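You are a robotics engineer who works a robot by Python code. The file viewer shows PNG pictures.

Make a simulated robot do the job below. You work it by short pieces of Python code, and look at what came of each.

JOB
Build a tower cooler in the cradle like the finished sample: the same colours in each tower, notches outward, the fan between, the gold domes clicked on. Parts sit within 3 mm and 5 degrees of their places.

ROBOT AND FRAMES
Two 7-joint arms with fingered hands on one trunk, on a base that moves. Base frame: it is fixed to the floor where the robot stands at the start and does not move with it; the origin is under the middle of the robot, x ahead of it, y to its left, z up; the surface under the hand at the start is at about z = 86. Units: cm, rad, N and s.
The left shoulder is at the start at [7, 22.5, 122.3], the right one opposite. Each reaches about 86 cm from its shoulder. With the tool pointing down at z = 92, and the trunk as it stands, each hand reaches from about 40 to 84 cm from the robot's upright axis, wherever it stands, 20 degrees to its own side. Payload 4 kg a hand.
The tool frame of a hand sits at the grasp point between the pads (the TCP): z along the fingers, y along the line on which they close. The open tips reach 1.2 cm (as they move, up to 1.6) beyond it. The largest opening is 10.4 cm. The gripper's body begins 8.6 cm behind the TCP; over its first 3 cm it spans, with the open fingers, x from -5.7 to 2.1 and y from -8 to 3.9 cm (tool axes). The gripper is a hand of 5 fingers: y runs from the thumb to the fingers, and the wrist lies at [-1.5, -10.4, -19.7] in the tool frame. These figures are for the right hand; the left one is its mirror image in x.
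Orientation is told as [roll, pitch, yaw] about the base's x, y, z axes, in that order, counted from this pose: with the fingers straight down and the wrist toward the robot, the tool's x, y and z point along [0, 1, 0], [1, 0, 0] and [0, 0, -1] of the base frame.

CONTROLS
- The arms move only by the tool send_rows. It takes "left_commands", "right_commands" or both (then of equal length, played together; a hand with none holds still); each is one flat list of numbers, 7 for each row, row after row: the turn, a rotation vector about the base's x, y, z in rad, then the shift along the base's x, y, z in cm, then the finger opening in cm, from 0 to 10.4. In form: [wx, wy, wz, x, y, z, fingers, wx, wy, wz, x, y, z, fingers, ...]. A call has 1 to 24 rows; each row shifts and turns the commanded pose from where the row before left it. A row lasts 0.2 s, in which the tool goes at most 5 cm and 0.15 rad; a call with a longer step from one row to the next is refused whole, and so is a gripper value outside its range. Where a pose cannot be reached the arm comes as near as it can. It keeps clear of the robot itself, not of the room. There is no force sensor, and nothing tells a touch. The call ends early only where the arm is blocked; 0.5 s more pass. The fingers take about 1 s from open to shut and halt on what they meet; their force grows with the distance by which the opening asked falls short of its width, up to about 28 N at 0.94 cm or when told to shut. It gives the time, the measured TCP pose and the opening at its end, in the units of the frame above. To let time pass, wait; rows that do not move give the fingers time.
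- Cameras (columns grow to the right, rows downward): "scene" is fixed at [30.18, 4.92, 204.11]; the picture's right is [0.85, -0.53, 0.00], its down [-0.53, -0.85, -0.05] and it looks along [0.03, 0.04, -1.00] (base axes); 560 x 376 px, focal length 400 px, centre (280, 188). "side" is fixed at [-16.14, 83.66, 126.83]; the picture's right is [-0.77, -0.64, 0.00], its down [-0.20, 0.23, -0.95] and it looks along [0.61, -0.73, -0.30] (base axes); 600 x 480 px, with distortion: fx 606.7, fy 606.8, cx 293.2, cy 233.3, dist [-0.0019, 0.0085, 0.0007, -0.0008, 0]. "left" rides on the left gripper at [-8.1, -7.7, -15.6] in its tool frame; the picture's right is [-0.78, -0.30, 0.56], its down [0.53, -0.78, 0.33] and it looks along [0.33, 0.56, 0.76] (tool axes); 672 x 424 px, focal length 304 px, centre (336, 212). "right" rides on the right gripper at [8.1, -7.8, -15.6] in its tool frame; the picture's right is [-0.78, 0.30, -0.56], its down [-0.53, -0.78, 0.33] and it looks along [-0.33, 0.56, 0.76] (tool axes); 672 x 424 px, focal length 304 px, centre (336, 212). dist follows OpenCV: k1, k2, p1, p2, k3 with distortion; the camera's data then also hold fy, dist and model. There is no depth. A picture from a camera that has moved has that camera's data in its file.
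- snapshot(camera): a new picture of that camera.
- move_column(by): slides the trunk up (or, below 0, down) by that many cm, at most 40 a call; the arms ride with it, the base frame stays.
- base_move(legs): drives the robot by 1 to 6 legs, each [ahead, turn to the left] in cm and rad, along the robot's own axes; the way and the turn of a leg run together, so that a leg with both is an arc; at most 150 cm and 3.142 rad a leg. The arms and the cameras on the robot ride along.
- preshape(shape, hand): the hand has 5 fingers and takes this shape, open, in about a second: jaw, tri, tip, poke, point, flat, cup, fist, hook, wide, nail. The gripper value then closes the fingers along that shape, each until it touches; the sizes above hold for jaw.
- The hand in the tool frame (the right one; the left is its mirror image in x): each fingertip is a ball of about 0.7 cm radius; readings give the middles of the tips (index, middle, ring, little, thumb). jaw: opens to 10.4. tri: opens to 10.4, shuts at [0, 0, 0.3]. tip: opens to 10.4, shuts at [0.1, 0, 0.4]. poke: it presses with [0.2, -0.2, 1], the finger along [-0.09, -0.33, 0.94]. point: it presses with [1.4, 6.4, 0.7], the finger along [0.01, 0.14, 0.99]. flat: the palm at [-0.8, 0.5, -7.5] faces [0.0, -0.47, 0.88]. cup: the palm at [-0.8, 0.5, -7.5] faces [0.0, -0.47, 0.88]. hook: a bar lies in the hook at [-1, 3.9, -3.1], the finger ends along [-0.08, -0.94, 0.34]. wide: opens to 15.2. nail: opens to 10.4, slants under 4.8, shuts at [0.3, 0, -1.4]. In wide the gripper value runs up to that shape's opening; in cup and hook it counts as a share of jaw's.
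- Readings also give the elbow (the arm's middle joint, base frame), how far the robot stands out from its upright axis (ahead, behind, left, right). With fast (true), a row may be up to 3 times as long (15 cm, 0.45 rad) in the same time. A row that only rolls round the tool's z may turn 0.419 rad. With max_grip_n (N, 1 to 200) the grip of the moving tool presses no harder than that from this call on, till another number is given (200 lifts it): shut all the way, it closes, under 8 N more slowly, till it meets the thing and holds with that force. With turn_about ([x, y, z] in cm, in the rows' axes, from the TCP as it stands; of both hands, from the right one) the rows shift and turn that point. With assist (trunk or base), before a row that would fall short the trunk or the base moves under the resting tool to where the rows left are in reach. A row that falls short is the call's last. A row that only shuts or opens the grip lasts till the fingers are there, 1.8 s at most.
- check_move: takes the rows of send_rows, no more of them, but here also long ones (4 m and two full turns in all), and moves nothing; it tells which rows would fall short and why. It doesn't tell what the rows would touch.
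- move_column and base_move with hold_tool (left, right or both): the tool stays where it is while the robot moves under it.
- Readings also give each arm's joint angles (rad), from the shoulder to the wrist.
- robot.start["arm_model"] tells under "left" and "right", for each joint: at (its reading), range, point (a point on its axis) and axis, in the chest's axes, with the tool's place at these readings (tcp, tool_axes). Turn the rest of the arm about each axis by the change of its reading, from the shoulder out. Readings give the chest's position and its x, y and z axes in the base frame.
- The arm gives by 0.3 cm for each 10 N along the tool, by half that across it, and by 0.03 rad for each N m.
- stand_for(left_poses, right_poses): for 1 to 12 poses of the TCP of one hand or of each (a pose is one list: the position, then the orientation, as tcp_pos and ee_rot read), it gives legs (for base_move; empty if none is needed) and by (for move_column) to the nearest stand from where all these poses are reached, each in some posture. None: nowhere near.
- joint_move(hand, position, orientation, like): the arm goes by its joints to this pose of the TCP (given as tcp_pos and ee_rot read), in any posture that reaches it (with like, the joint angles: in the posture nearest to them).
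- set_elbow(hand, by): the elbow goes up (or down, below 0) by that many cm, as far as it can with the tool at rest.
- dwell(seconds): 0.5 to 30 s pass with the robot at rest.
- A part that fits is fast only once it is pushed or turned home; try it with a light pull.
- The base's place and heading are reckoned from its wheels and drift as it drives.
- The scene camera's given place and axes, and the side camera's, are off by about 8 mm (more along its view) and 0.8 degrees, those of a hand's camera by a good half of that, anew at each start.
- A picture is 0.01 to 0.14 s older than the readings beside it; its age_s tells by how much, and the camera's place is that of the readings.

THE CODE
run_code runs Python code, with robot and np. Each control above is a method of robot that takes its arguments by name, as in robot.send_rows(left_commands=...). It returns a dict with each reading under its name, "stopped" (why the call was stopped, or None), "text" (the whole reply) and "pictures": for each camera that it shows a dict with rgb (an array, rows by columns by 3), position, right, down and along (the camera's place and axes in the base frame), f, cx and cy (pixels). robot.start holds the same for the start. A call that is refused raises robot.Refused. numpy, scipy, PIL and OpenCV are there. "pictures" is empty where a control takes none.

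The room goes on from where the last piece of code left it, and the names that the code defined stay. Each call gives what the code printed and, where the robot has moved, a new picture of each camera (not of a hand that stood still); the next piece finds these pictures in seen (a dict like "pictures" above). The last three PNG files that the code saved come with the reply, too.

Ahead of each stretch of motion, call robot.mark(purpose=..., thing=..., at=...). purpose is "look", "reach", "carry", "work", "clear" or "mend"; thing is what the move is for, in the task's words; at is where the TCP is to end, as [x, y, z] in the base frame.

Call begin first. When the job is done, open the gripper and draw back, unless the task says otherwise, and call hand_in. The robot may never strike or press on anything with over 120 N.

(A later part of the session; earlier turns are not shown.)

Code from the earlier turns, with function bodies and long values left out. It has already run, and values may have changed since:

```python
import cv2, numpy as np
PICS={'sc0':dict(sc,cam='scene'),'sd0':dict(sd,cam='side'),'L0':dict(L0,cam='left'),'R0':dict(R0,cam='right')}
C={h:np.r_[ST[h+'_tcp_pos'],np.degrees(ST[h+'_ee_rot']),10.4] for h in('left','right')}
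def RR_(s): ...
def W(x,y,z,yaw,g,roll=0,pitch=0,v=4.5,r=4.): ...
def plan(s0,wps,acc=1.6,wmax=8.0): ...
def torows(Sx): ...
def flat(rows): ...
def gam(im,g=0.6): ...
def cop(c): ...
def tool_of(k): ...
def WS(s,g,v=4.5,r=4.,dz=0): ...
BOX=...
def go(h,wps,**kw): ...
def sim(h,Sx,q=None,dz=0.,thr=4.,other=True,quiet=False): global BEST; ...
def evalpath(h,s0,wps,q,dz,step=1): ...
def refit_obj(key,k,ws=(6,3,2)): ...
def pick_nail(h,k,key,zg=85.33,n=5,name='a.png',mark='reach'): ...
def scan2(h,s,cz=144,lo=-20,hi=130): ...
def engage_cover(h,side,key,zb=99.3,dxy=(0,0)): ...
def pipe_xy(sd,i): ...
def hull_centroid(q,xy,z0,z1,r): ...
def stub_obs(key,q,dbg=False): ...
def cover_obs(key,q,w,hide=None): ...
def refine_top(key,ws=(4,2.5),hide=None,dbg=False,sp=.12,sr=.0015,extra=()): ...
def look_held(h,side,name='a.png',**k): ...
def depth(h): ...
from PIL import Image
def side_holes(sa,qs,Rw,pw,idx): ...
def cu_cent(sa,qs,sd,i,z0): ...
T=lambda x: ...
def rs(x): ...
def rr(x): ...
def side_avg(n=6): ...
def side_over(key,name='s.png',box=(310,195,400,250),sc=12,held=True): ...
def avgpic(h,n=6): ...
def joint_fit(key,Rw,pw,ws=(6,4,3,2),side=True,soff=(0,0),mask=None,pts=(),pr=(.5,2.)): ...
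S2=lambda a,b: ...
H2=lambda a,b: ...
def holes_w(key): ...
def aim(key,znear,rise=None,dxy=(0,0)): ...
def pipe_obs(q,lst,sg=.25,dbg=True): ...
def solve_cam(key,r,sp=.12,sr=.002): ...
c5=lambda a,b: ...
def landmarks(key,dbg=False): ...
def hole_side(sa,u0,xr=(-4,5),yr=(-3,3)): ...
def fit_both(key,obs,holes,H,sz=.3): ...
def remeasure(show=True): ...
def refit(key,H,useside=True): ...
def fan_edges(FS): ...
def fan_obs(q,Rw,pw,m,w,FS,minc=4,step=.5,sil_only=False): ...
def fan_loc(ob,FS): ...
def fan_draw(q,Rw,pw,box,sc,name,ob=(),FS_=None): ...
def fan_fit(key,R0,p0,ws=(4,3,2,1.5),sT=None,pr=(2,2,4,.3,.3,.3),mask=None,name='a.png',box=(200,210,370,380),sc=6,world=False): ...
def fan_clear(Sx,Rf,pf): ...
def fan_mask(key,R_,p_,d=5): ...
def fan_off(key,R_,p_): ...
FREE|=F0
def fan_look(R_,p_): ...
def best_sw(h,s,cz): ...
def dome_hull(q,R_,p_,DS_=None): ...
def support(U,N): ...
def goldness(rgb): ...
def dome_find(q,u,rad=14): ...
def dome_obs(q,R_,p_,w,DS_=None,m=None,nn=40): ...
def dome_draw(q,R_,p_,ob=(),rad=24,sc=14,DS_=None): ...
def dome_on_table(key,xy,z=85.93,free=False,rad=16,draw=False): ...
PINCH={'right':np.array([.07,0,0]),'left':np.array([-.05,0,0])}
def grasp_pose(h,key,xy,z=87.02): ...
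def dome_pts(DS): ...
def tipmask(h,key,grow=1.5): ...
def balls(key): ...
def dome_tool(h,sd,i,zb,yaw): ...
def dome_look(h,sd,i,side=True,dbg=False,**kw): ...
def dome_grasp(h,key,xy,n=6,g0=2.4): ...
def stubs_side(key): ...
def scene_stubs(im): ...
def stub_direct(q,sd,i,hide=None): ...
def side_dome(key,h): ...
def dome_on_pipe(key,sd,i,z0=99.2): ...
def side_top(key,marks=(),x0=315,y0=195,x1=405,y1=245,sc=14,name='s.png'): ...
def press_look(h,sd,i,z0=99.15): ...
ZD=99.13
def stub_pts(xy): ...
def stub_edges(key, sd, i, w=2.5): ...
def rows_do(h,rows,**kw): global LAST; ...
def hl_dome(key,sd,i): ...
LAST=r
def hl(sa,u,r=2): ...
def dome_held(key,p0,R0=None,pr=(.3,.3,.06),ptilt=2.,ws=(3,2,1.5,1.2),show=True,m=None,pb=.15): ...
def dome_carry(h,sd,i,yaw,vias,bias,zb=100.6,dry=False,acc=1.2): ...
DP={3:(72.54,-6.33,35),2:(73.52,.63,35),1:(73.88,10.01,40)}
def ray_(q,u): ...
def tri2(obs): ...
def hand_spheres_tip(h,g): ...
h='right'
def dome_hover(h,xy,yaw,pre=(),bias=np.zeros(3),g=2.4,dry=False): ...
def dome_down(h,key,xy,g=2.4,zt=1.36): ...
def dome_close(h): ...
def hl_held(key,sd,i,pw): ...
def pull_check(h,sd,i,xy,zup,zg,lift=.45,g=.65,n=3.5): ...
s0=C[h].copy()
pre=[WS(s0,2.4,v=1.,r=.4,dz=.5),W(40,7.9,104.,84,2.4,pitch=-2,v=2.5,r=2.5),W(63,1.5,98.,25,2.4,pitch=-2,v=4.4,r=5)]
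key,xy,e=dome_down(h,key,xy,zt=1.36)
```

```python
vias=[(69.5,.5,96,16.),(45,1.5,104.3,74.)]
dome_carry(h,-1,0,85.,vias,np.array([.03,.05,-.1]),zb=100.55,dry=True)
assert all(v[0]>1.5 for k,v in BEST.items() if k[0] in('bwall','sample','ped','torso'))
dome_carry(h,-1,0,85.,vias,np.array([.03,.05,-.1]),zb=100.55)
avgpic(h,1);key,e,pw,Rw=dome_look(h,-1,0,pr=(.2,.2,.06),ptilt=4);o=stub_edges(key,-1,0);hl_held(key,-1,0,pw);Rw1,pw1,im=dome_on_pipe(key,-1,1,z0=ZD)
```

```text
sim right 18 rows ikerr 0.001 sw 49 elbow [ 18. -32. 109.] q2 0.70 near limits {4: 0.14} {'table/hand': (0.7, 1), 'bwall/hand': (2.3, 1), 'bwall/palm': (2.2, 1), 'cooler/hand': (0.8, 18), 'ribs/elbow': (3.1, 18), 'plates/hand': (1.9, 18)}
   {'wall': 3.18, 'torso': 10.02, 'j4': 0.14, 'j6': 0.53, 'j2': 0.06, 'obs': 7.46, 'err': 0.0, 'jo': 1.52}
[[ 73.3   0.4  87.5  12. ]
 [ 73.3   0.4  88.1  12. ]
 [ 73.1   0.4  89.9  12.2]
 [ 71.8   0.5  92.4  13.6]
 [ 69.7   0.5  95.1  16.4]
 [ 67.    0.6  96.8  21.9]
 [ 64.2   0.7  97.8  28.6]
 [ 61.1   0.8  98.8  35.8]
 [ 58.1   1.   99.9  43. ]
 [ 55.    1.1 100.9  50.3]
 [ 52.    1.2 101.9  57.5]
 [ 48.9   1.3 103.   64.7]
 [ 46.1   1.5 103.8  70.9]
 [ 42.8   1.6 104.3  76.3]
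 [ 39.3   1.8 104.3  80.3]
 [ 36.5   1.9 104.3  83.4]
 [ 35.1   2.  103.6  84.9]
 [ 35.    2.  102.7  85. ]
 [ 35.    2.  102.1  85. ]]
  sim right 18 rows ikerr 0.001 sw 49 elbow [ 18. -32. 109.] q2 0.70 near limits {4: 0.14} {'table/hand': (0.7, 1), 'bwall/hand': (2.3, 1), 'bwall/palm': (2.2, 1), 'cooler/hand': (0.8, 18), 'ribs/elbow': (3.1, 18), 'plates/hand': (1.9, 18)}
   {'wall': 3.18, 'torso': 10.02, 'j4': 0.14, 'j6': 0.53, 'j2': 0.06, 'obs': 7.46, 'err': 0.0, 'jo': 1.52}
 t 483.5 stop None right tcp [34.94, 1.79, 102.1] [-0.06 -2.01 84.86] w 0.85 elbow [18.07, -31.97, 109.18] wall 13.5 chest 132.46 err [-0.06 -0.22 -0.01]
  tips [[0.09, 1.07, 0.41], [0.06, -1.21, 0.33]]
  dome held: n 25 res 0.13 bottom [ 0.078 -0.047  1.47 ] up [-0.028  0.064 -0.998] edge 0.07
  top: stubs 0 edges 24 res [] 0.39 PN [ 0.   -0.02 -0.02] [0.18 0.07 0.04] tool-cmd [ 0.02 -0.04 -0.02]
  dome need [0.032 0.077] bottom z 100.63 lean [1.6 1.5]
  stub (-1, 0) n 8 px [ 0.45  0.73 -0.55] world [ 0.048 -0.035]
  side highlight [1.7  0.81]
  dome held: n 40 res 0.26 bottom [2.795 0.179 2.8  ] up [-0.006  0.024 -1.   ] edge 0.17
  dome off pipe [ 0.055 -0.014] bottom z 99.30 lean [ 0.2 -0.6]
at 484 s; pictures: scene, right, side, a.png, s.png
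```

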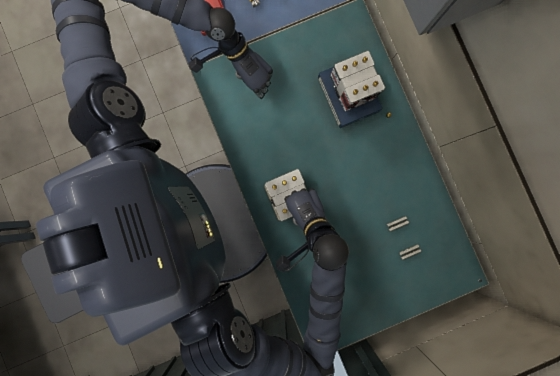

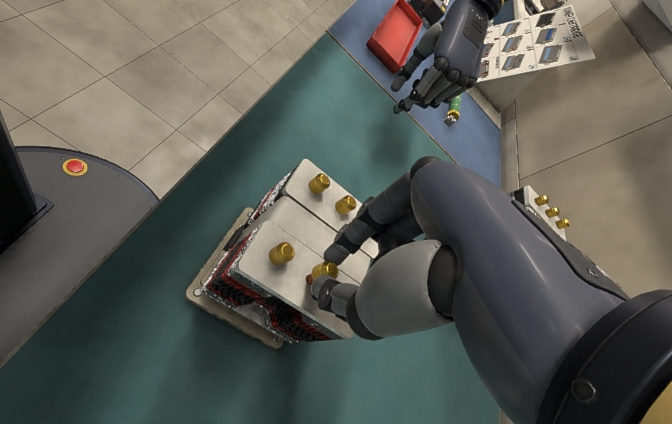

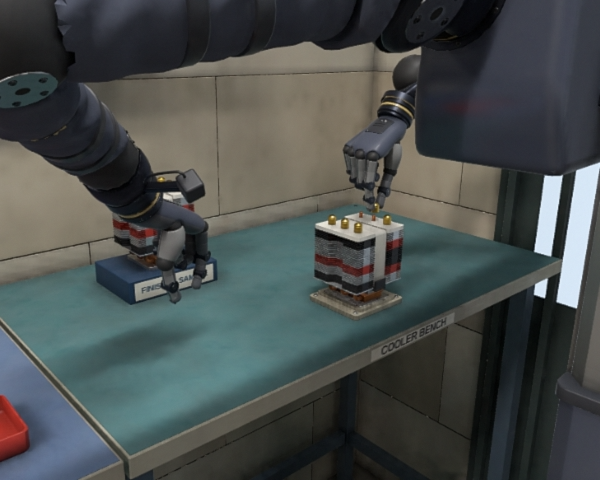

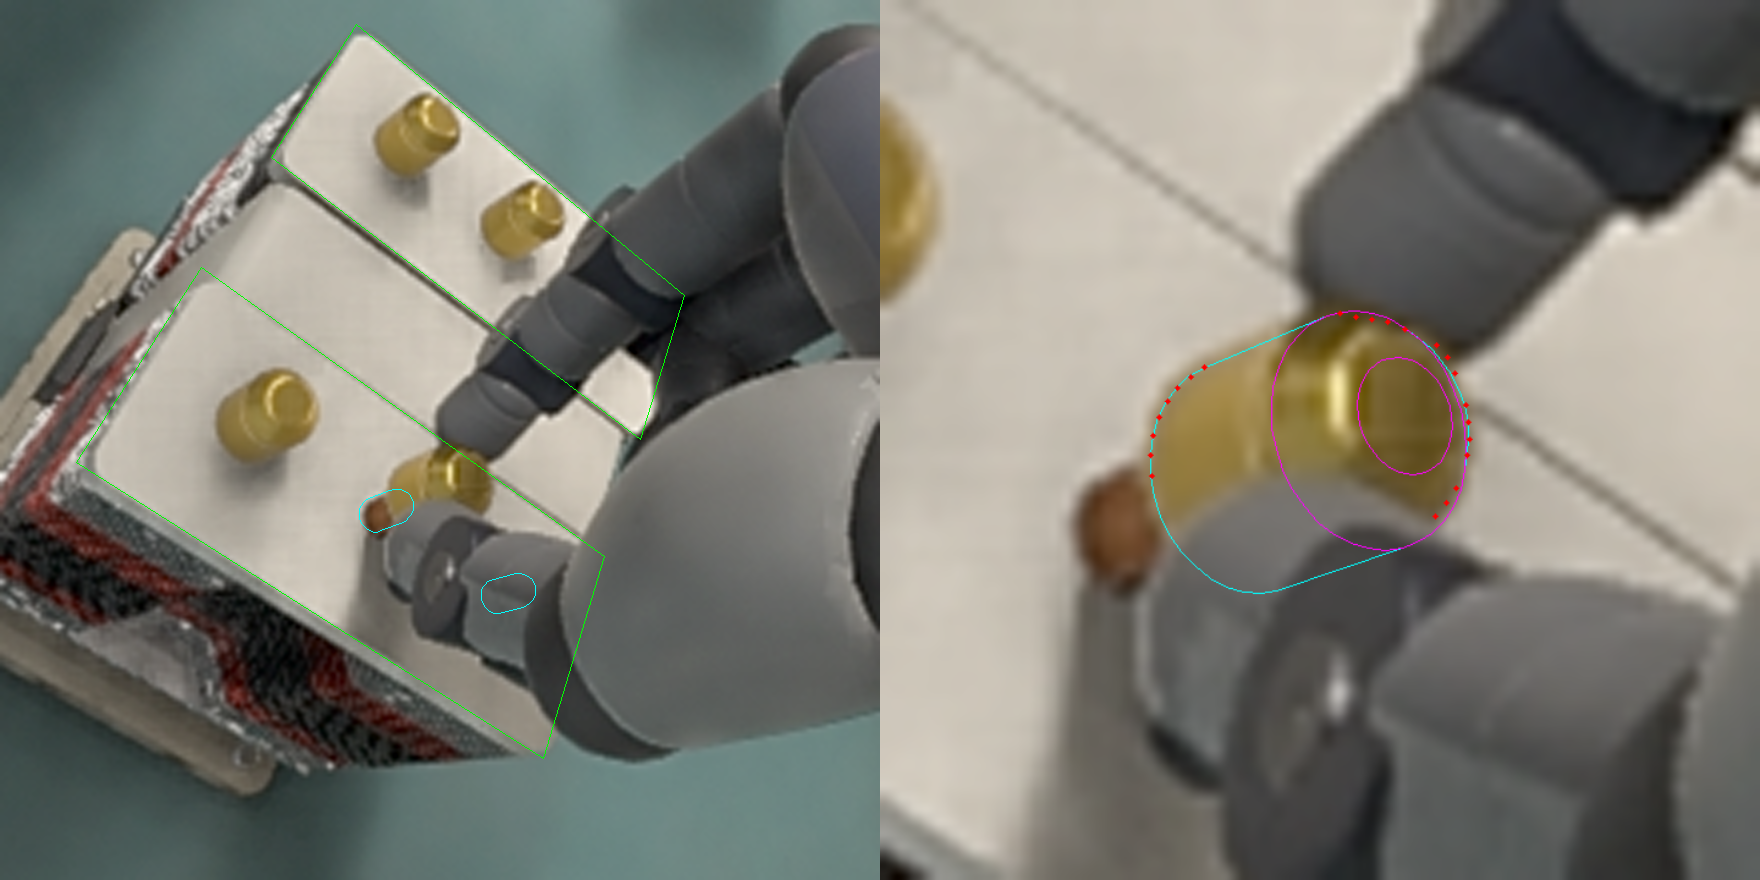

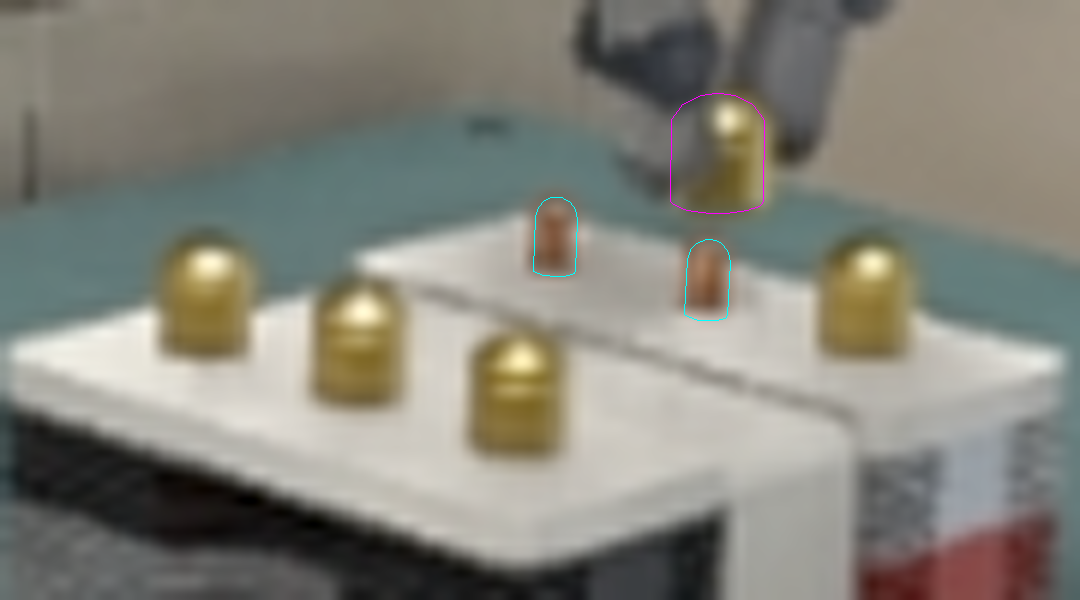

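```python
s=C[h].copy();s[:2]+=[.07,.05];s1=s.copy();s1[2]-=.3;s[2]-=.95
go(h,[WS(s1,.5,v=.4,r=.1),WS(s,.5,v=.35)],acc=.5);print(np.array(LAST['right_fingertips'])[[0,4]])
avgpic(h,1);key,e,pw,Rw=dome_look(h,-1,0,pr=(.2,.2,.12),ptilt=5);hl_held(key,-1,0,pw)
```

```text
t 484.5 stop None right tcp [35.04, 2.01, 101.02] [-0.17 -2.01 84.86] w 0.85 elbow [17.81, -32.06, 108.82] wall 13.4 chest 132.46 err [-0.03 -0.05 -0.14]
[[ 0.09  1.07  0.41]
 [ 0.06 -1.21  0.33]]
  dome held: n 26 res 0.28 bottom [ 0.087 -0.033  1.486] up [-0.07   0.055 -0.996] edge 0.06
  top: stubs 0 edges 22 res [] 0.46 PN [-0.    0.04 -0.01] [-0.1   0.12 -0.1 ] tool-cmd [-0.11  0.08 -0.24]
  dome need [ 0.104 -0.111] bottom z 99.44 lean [4.  0.7]
  side highlight [0.95 0.26]
at 485 s; pictures: scene, right, side, a.png, s.png
```

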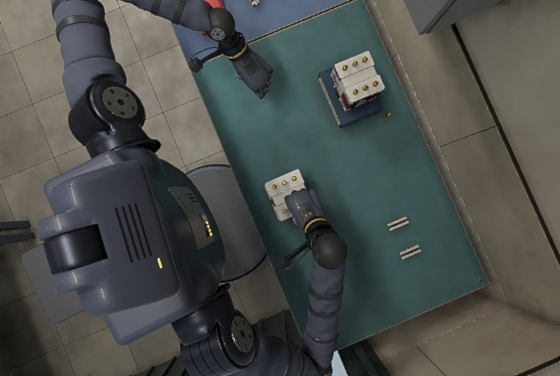

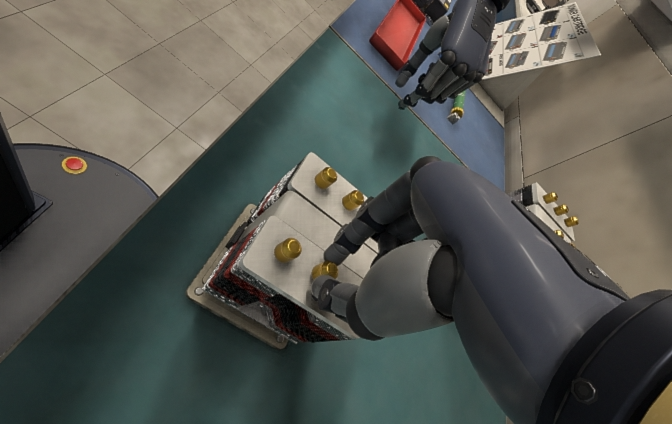

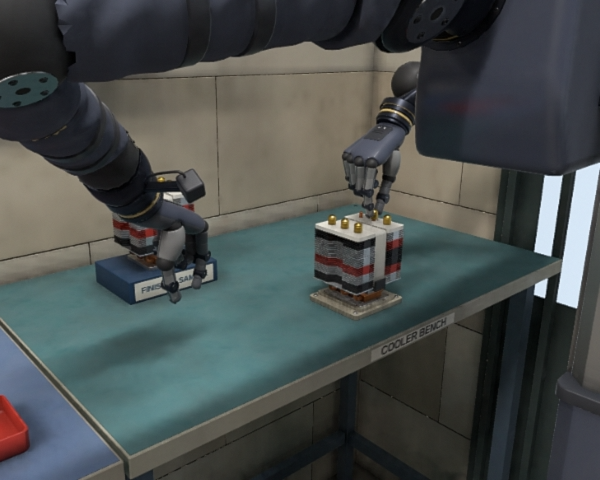

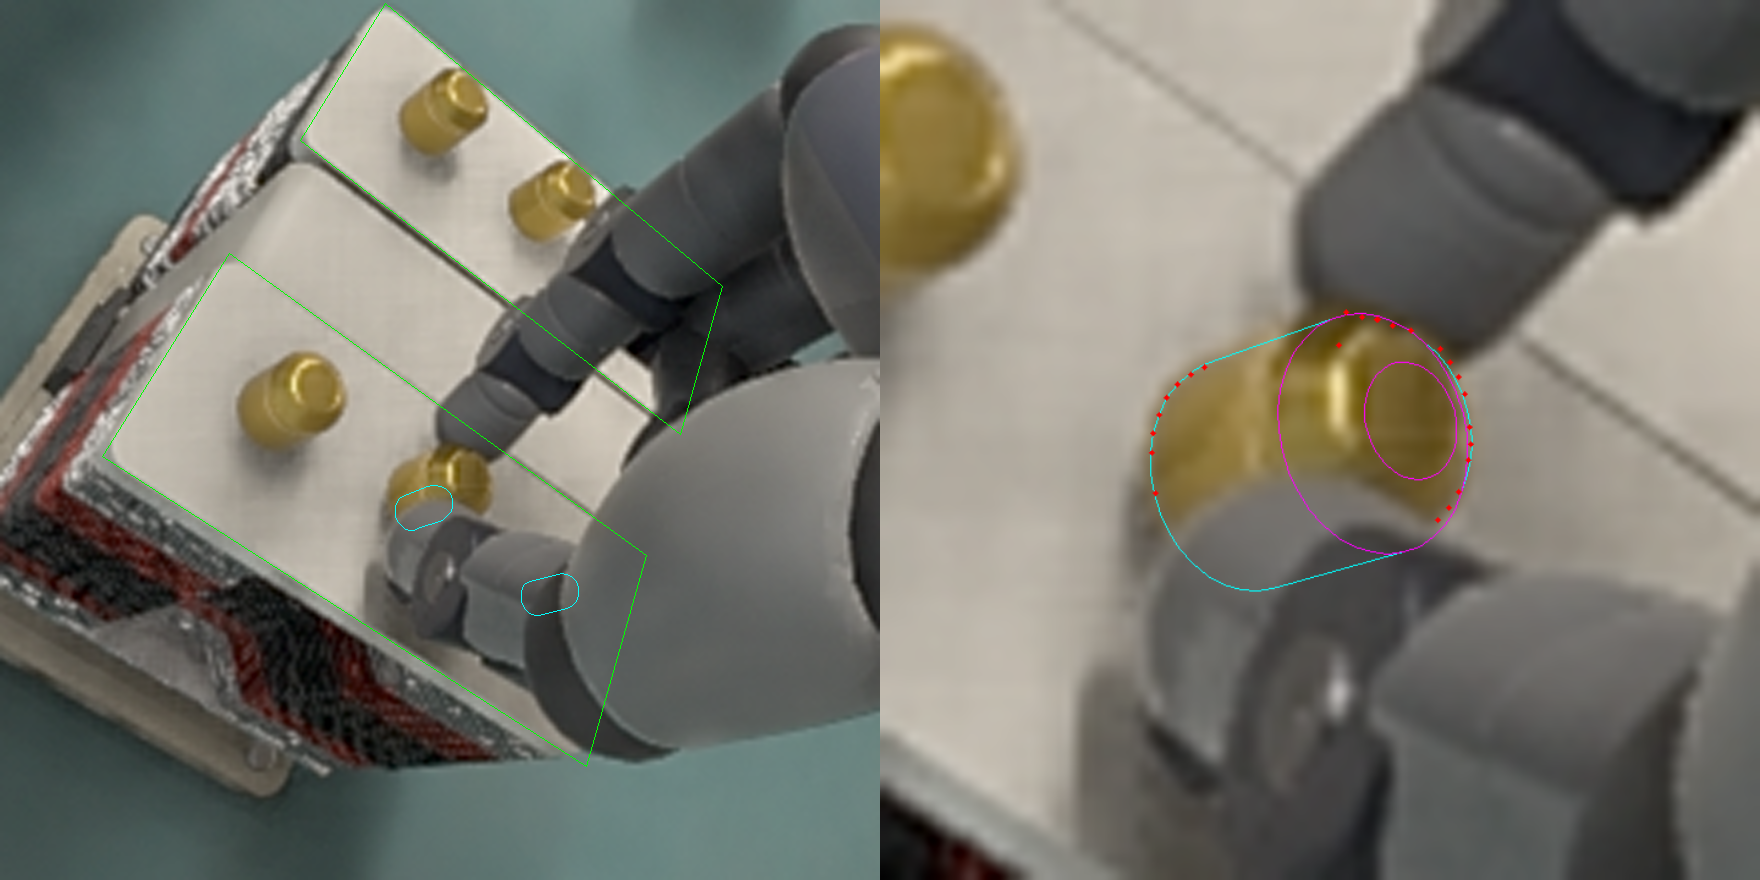

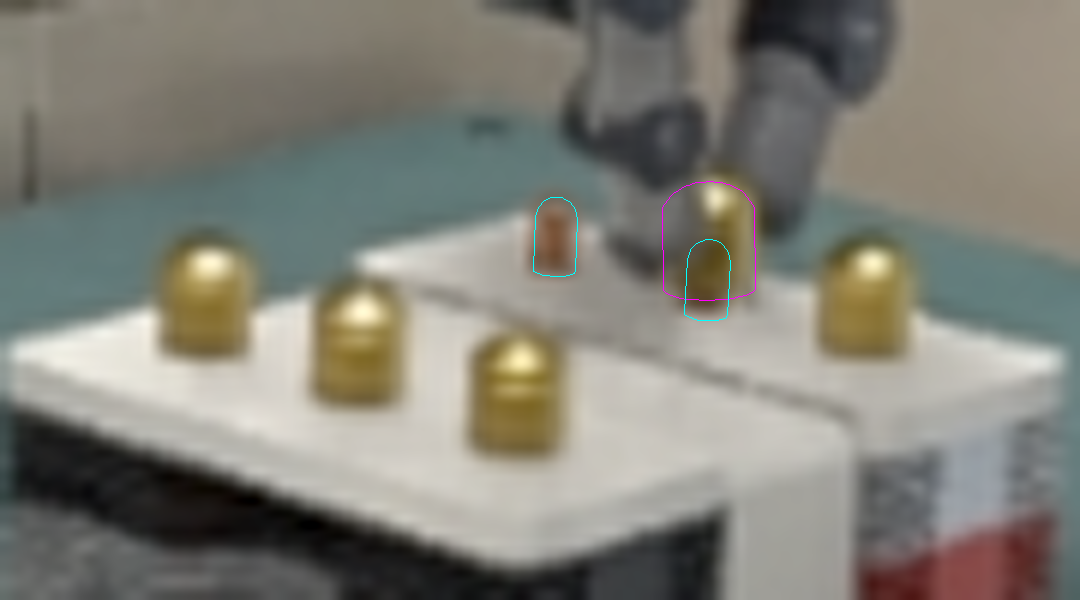

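```python
rows_do(h,[[0,0,0,0,0,-.1,.5],[0,0,0,0,0,0,.5],[0,0,0,0,0,0,2.],[0,0,0,0,0,.3,2.],[0,0,0,0,0,.5,2.],[0,0,0,0,0,.3,2.]])
FREE.discard((-1,0))
key=press_look(h,-1,0,z0=99.25);hl_dome(key,-1,0);print(C[h])
```

```text
t 486.8 stop None right tcp [35.2, 2.0, 102.09] [-0.17 -2.06 84.86] w 2.0 elbow [18.45, -31.87, 109.09] wall 13.7 chest 132.46 err [ 0.13 -0.06 -0.07]
  tips [[-0.01, 1.68, 0.38], [0.13, -1.7, 0.31]]
  top: stubs 0 edges 30 res [] 0.33 PN [ 0.02 -0.02 -0.04] [0.22 0.07 0.14] tool-cmd [ 0.35 -0.12 -0.05]
  tool [ 35.42   1.95 102.11]
  dome held: n 31 res 0.20 bottom [ 0.198 -0.084  2.7  ] up [-0.015  0.017 -1.   ] edge 0.08
  dome off pipe [ 0.252 -0.084] bottom z 99.41 lean [ 0.5 -1.1]
  highlight (-1, 0) [ 0.78 -0.11]
[ 35.074   2.064 102.165   0.     -2.     85.      2.   ]
at 487 s; pictures: scene, right, side, s.png, a.png
```

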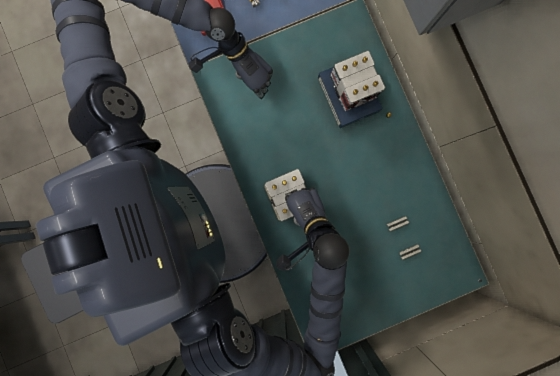

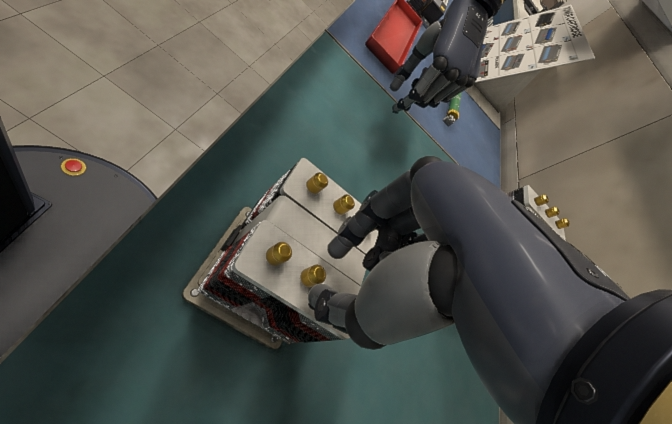

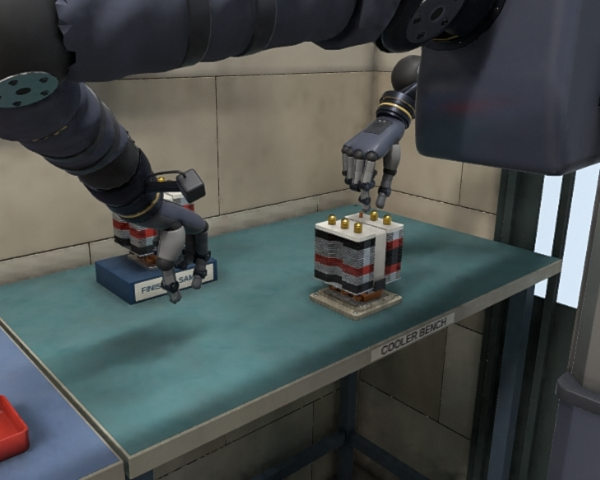

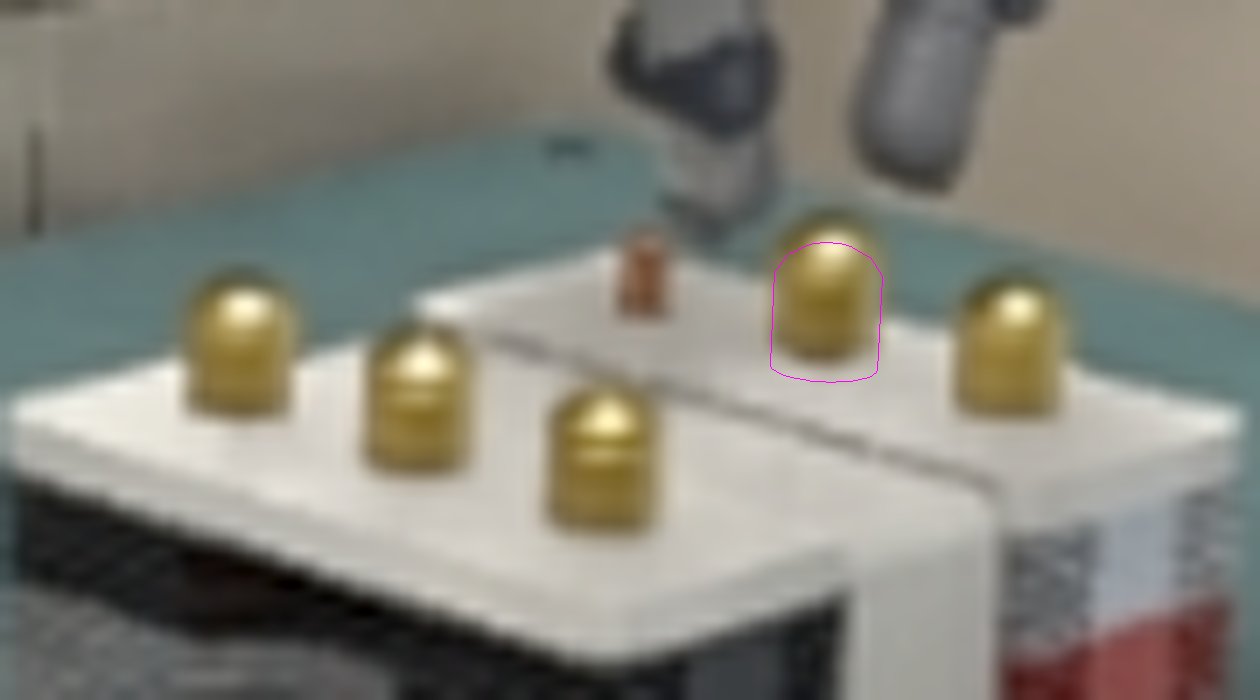

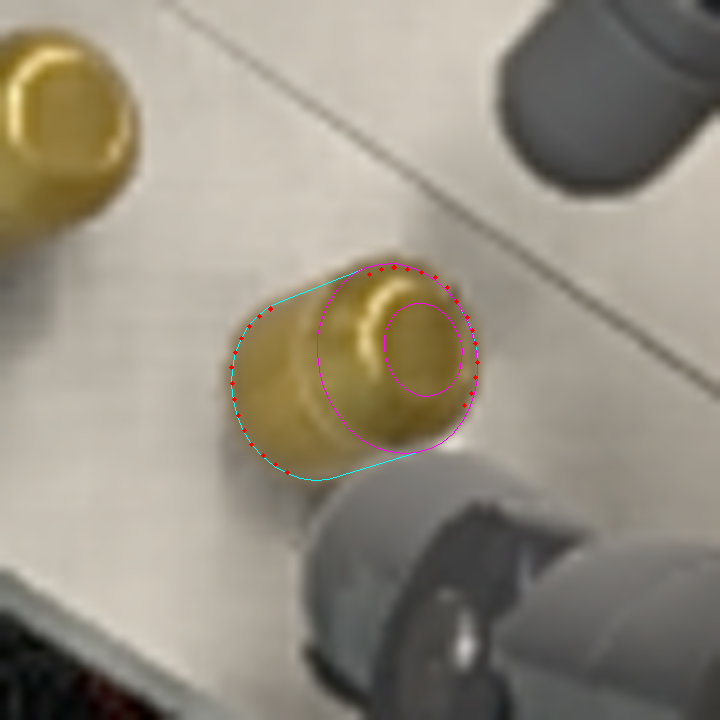

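```python
robot.mark(purpose='work',thing='gold dome',at=[35.0,2.1,101.4])
dz=101.05-C[h][2]
rows_do(h,[[0,0,0,0,0,0,0.],[0,0,0,0,0,0,0.],[0,0,0,0,0,dz*.4,0.],[0,0,0,-.01,-.08,dz*.33,0],[0,0,0,-.01,-.1,dz*.27,0]],max_grip_n=200)
key=press_look(h,-1,0,z0=99.15);hl_dome(key,-1,0);hl_dome(key,1,0);hl_dome(key,1,1)
```

```text
t 488.9 stop None right tcp [35.05, 2.03, 101.58] [-0.4  -2.41 84.91] w 0.0 elbow [17.9, -32.33, 108.97] wall 13.2 chest 132.57 err [-0.    0.15  0.53]
  tips [[0.17, 0.25, 0.42], [-0.39, -0.43, 0.2]]
  top: stubs 0 edges 20 res [] 0.28 PN [0.01 0.   0.  ] [0.01 0.17 0.02] tool-cmd [0.08 0.25 0.49]
  tool [ 35.13   2.14 101.54]
  dome held: n 20 res 0.15 bottom [ 0.15  -0.168  2.203] up [ 0.003  0.029 -1.   ] edge 0.08
  dome off pipe [0.01  0.012] bottom z 99.33 lean [-0.7 -0.6]
  highlight (-1, 0) [0.85 1.55]
  highlight (1, 0) [0.9  0.49]
  highlight (1, 1) [0.84 0.51]
at 489 s; pictures: scene, right, side, s.png, a.png
```

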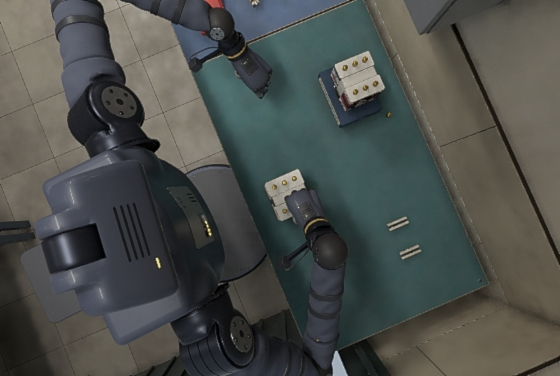

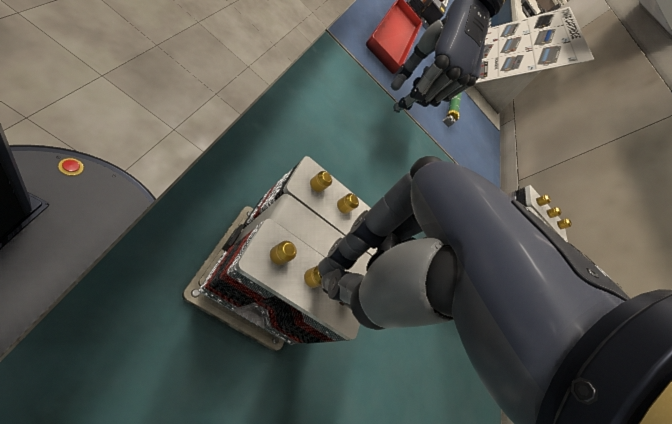

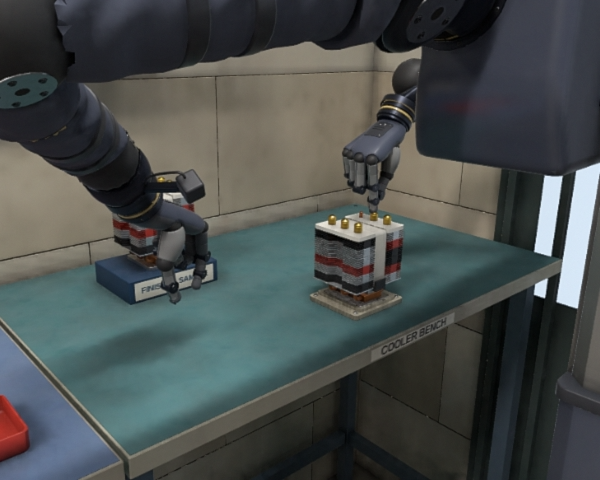

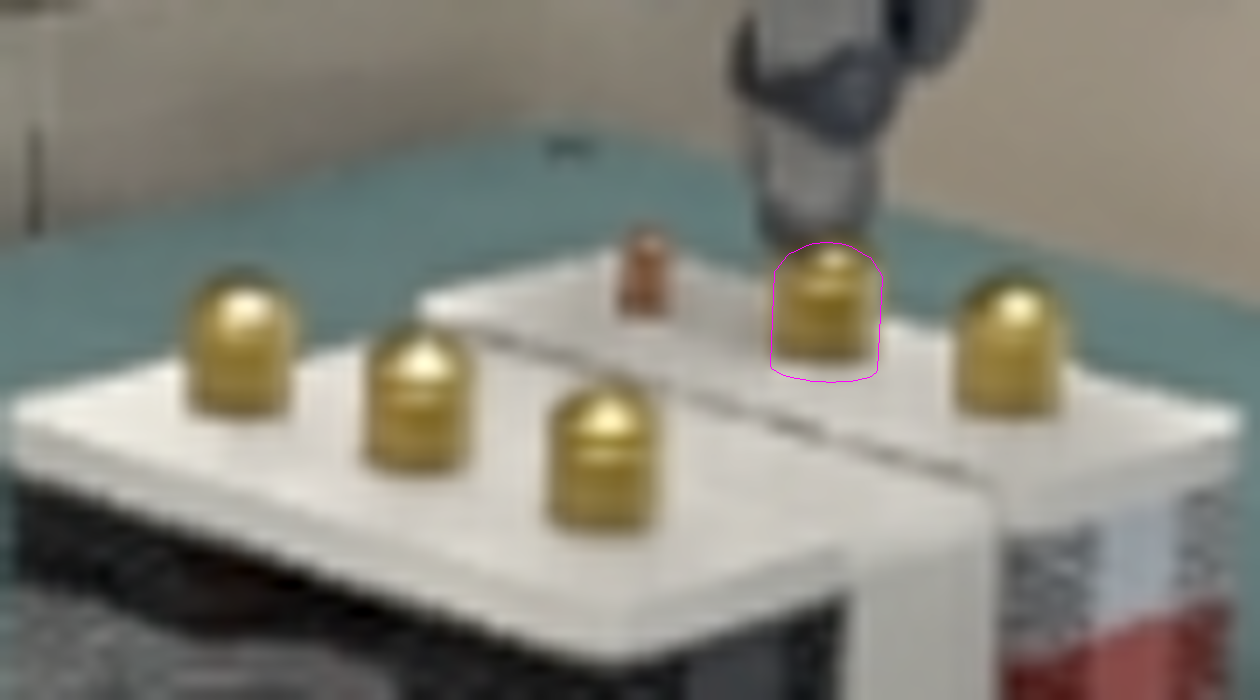

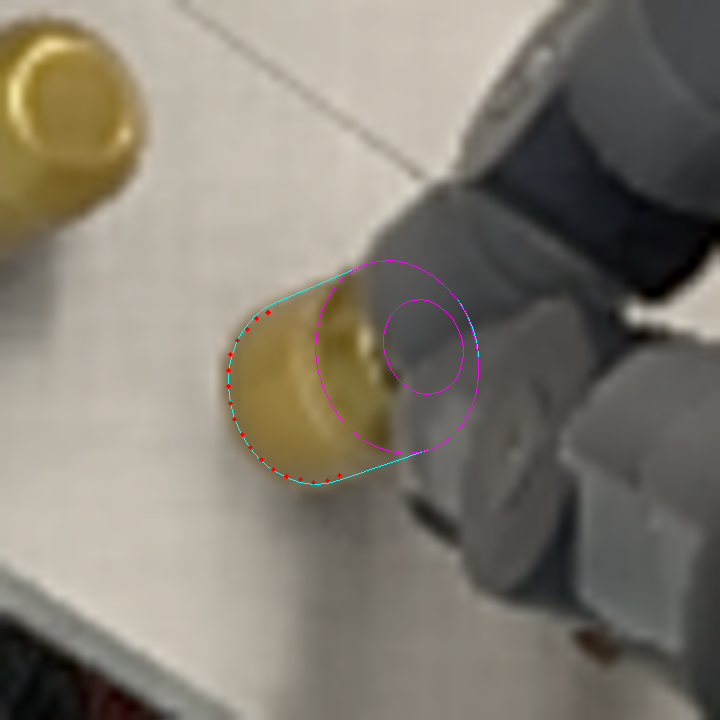

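```python
key=pull_check(h,-1,0,np.array([35.04,2.05]),102.,100.6)
```

```text
t 491.0 stop None right tcp [34.98, 2.01, 100.53] [-0.11 -2.01 84.8 ] w 2.13 elbow [17.66, -32.0, 108.93] wall 13.4 chest 132.62 err [-0.06 -0.04 -0.07]
  tips [[-0.03, 1.7, 0.36], [-0.04, -1.82, 0.33]]
 t 492.3 stop None right tcp [34.99, 2.01, 100.54] [-0.23 -2.01 84.97] w 1.04 elbow [17.66, -32.0, 108.93] wall 13.4 chest 132.61 err [-0.05 -0.04 -0.06]
  tips [[0.14, 1.15, 0.36], [-0.03, -1.26, 0.29]]
  highlight (-1, 0) [0.78 0.23]
 t 493.0 stop None right tcp [35.05, 1.9, 100.91] [-0.23 -2.01 84.97] w 1.03 elbow [17.58, -32.06, 109.22] wall 13.4 chest 132.61 err [ 0.01 -0.15 -0.14]
  tips [[0.14, 1.15, 0.36], [0.04, -1.32, 0.3]]
  top: stubs 0 edges 22 res [] 0.37 PN [ 0.02  0.02 -0.  ] [-0.06  0.08  0.02] tool-cmd [-0.08  0.08 -0.22]
  tool [ 34.96   2.13 100.83]
  dome held: n 27 res 0.25 bottom [-0.003 -0.091  1.663] up [-0.014  0.022 -1.   ] edge 0.02
  dome off pipe [-0.02   0.033] bottom z 99.17 lean [ 0.5 -0.7]
  highlight (-1, 0) [1.04 0.21]
at 493 s; pictures: scene, right, side, s.png, a.png, b.png
```

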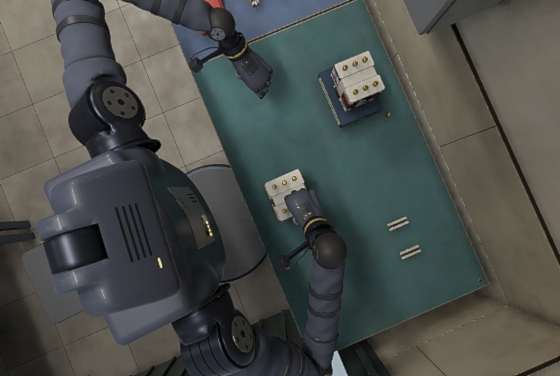

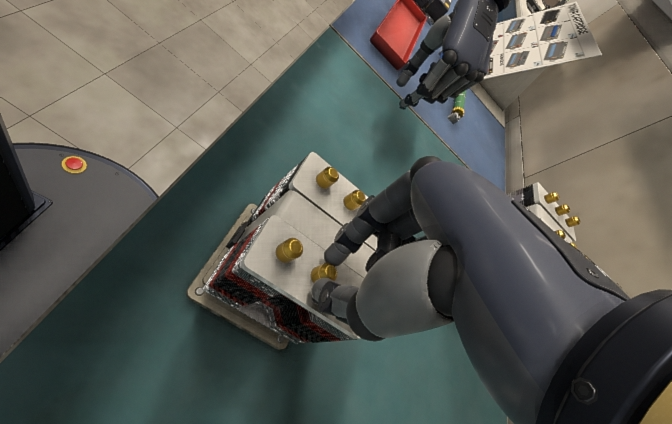

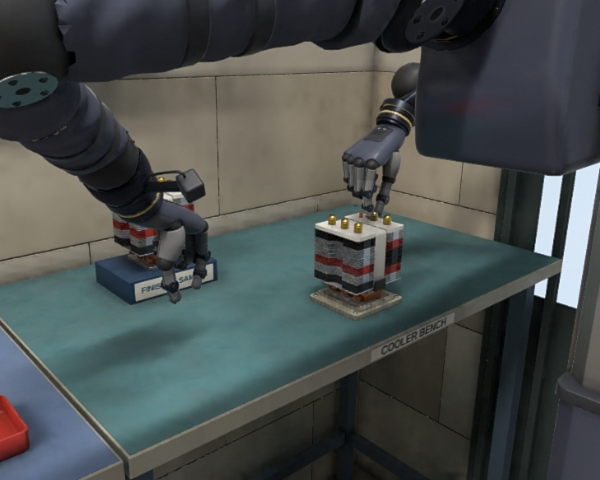

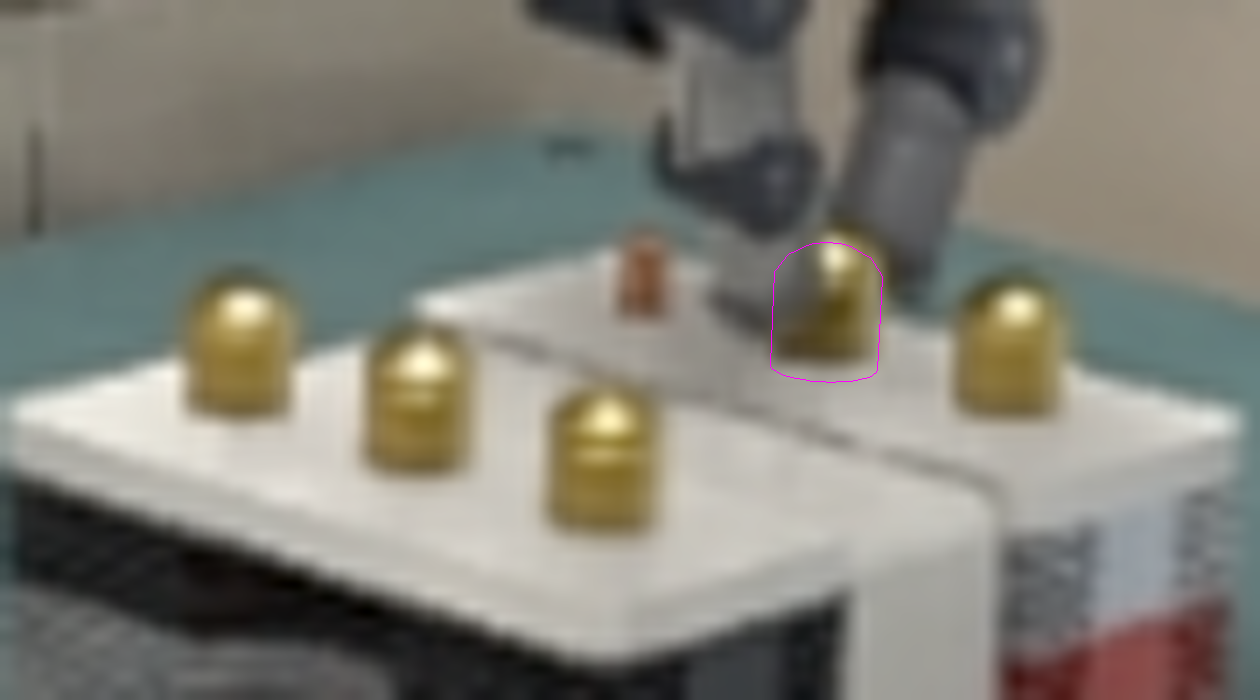

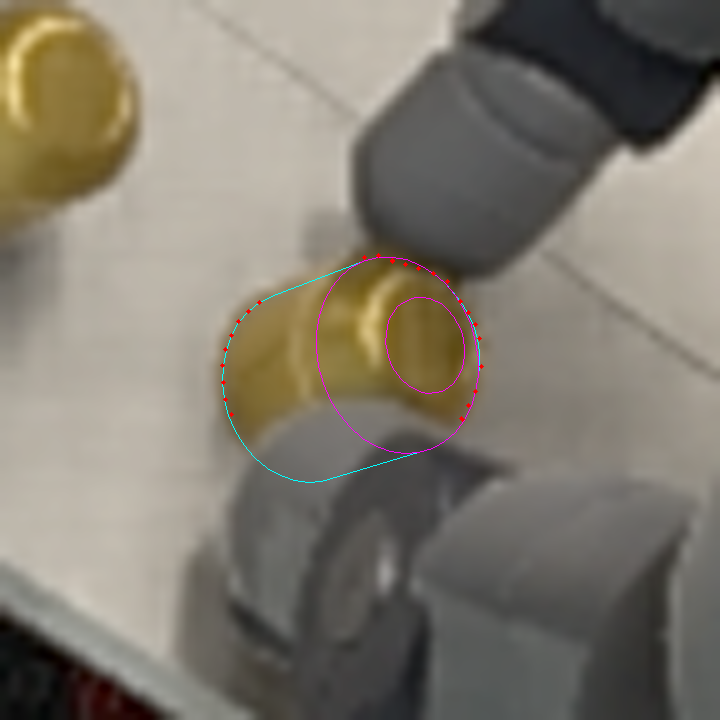

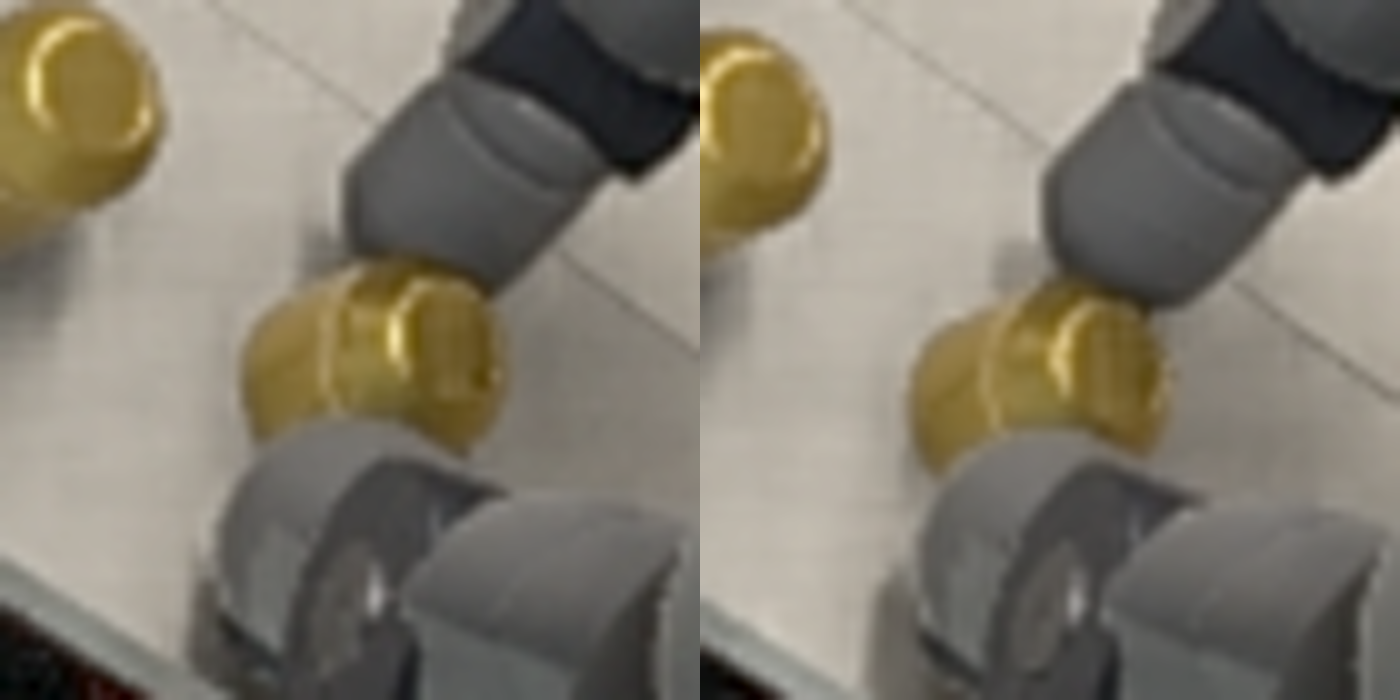

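```python
s0=C[h].copy();print(BOX['ped'],DP[1])
for yw in(36.,40.):
    s=np.r_[0.,0,0,0,-2,yw];s[:3]=np.r_[DP[1][:2],85.93]-RR_(s)@PINCH[h]-[-.1,-.15,-.15]
    wps=[WS(s0,2.4,v=1.,r=.4,dz=.5),W(36,2,103.4,85,2.4,pitch=-2,v=2.5,r=2.),W(60,2.5,100.5,52,2.4,pitch=-2,v=4.4,r=5),W(s[0]-1,s[1]-2.5,93,yw,2.4,pitch=-2,v=4.,r=2.5),WS(s,2.4,v=1.5,dz=1.9)]
    Sx=plan(C[h],wps+[WS(s,2.4,v=1.5)],acc=1.2);q_=sim(h,Sx);print(evalpath(h,C[h],wps,LAST[h+'_joint angles'],0)[1]);print(robot.check_move(right_commands=flat(torows(Sx)))['text'][:100])
print(Sx[:,[0,1,2,5,6]].round(1))
```

```text
((67.1, 21.3, 87.9), (6.5, 8.3, 2), -10) (np.float64(73.72112273861707), np.float64(9.632338637297297), 40)
  sim right 18 rows ikerr 0.001 sw 31 elbow [ 37.  -7. 115.] q2 -0.13 near limits {4: 0.17} {'cooler/hand': (-0.1, 1), 'plates/hand': (0.9, 1), 'ribs/elbow': (2.7, 1), 'bwall/hand': (2.4, 17), 'bwall/palm': (2.2, 17), 'ped/hand': (2.6, 17), 'table/hand': (0.3, 18), 'sample/cam': (3.4, 18)}
{'wall': 2.72, 'torso': 10.09, 'j4': 0.17, 'j6': 0.58, 'j2': -0.1, 'obs': 3.56, 'err': 0.0, 'jo': 1.51}
every row is in reach
right fingertips at the last pose, as now bent (base frame): [[74.6, 10.4, 87.
  sim right 18 rows ikerr 0.001 sw 31 elbow [ 38.  -7. 116.] q2 -0.15 near limits {4: 0.17} {'cooler/hand': (-0.1, 1), 'plates/hand': (0.9, 1), 'ribs/elbow': (2.7, 1), 'bwall/hand': (2.3, 17), 'bwall/palm': (2.1, 17), 'ped/hand': (2.6, 18), 'table/hand': (0.3, 18)}
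{'wall': 2.72, 'torso': 10.09, 'j4': 0.17, 'j6': 0.58, 'j2': -0.11, 'obs': 4.4, 'err': 0.0, 'jo': 1.51}
every row is in reach
right fingertips at the last pose, as now bent (base frame): [[74.6, 10.4, 87.
[[ 35.    2.  101.   85.    0.6]
 [ 35.    2.  101.2  85.    1.2]
 [ 35.    2.  101.4  85.    2. ]
 [ 35.7   2.  102.7  85.    2.4]
 [ 38.2   2.  103.1  82.    2.4]
 [ 42.    2.1 102.7  76.7   2.4]
 [ 46.3   2.2 102.1  70.8   2.4]
 [ 50.7   2.3 101.6  64.8   2.4]
 [ 54.8   2.4 101.1  59.1   2.4]
 [ 58.3   2.6 100.5  54.5   2.4]
 [ 61.6   3.2  99.4  50.7   2.4]
 [ 64.6   4.2  97.8  47.6   2.4]
 [ 67.9   5.4  95.9  44.6   2.4]
 [ 71.    6.5  94.   41.7   2.4]
 [ 72.8   7.7  92.3  40.2   2.4]
 [ 73.4   8.6  90.9  40.    2.4]
 [ 73.6   9.3  89.6  40.    2.4]
 [ 73.8   9.7  88.2  40.    2.4]
 [ 73.8   9.7  87.5  40.    2.4]]
at 493 s; pictures: scene, side
```

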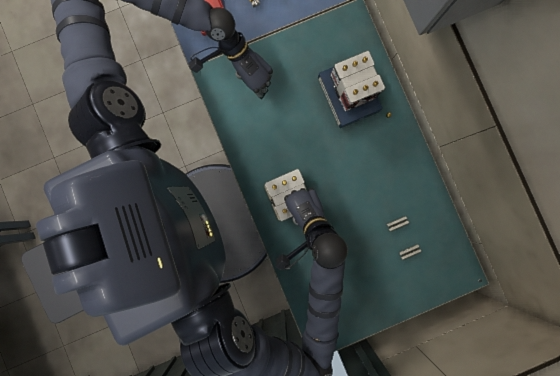

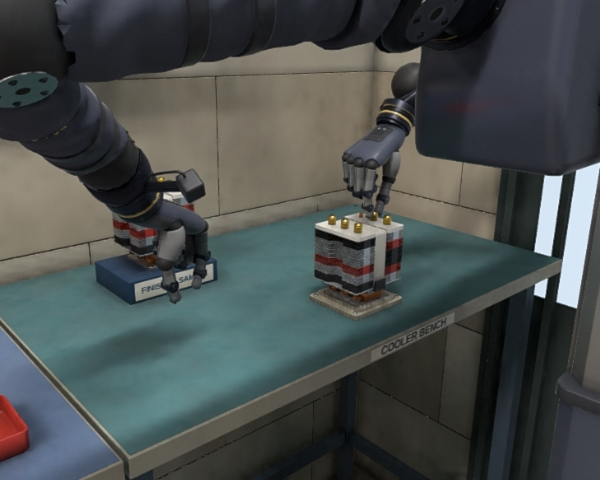

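```python
yw=39.;xy=np.array(DP[1][:2])
s=np.r_[0.,0,0,0,-2,yw];s[:3]=np.r_[xy,85.93]-RR_(s)@PINCH[h]-[-.1,-.1,-.1]
wps=[WS(s0,2.4,v=1.,r=.4,dz=.5),W(36,2,103.6,85,2.4,pitch=-2,v=2.5,r=2.),W(60,2.5,100.5,52,2.4,pitch=-2,v=4.4,r=5),W(s[0]-1,s[1]-2.5,93,yw,2.4,pitch=-2,v=4.,r=2.5),WS(s,2.4,v=1.5,dz=1.9)]
robot.mark(purpose='reach',thing='gold dome',at=[float(xy[0]),float(xy[1]),87.3]);go(h,wps,acc=1.2,max_grip_n=6)
avgpic(h,1);key=avgpic(h,4);xy,im=dome_on_table(key,xy,rad=16,draw=True);Image.fromarray(im).save('a.png');RT,pT=tool_of(key);print('  tips',np.array(LAST[h+'_fingertips'])[[0,4]].tolist(),'bias',pT-C[h][:3],'dome in tool',RT.T@(np.r_[xy,85.93]-pT))
side_top(key);[hl_dome(key,*p) for p in[(1,-1),(1,0),(1,1),(-1,0),(-1,1)]]
```

```text
t 496.9 stop None right tcp [73.79, 9.62, 89.16] [ 0.   -1.83 39.19] w 2.2 elbow [37.75, -8.79, 115.12] wall 39.4 chest 132.6 err [-0.01 -0.02 -0.15]
  dome R253 [73.698  9.65   0.62   1.12   1.42 ] 40 res 0.35
  tips [[-0.04, 1.97, 0.51], [-0.02, -2.02, 0.28]] bias [-0.035 -0.028 -0.199] dome in tool [ 0.07  -0.123  3.177]
  highlight (1, -1) [0.85 0.43]
  highlight (1, 0) [0.85 0.51]
  highlight (1, 1) [0.76 0.38]
  highlight (-1, 0) [0.68 0.43]
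  highlight (-1, 1) [0.76 0.38]
at 497 s; pictures: scene, right, side, a.png, s.png
```

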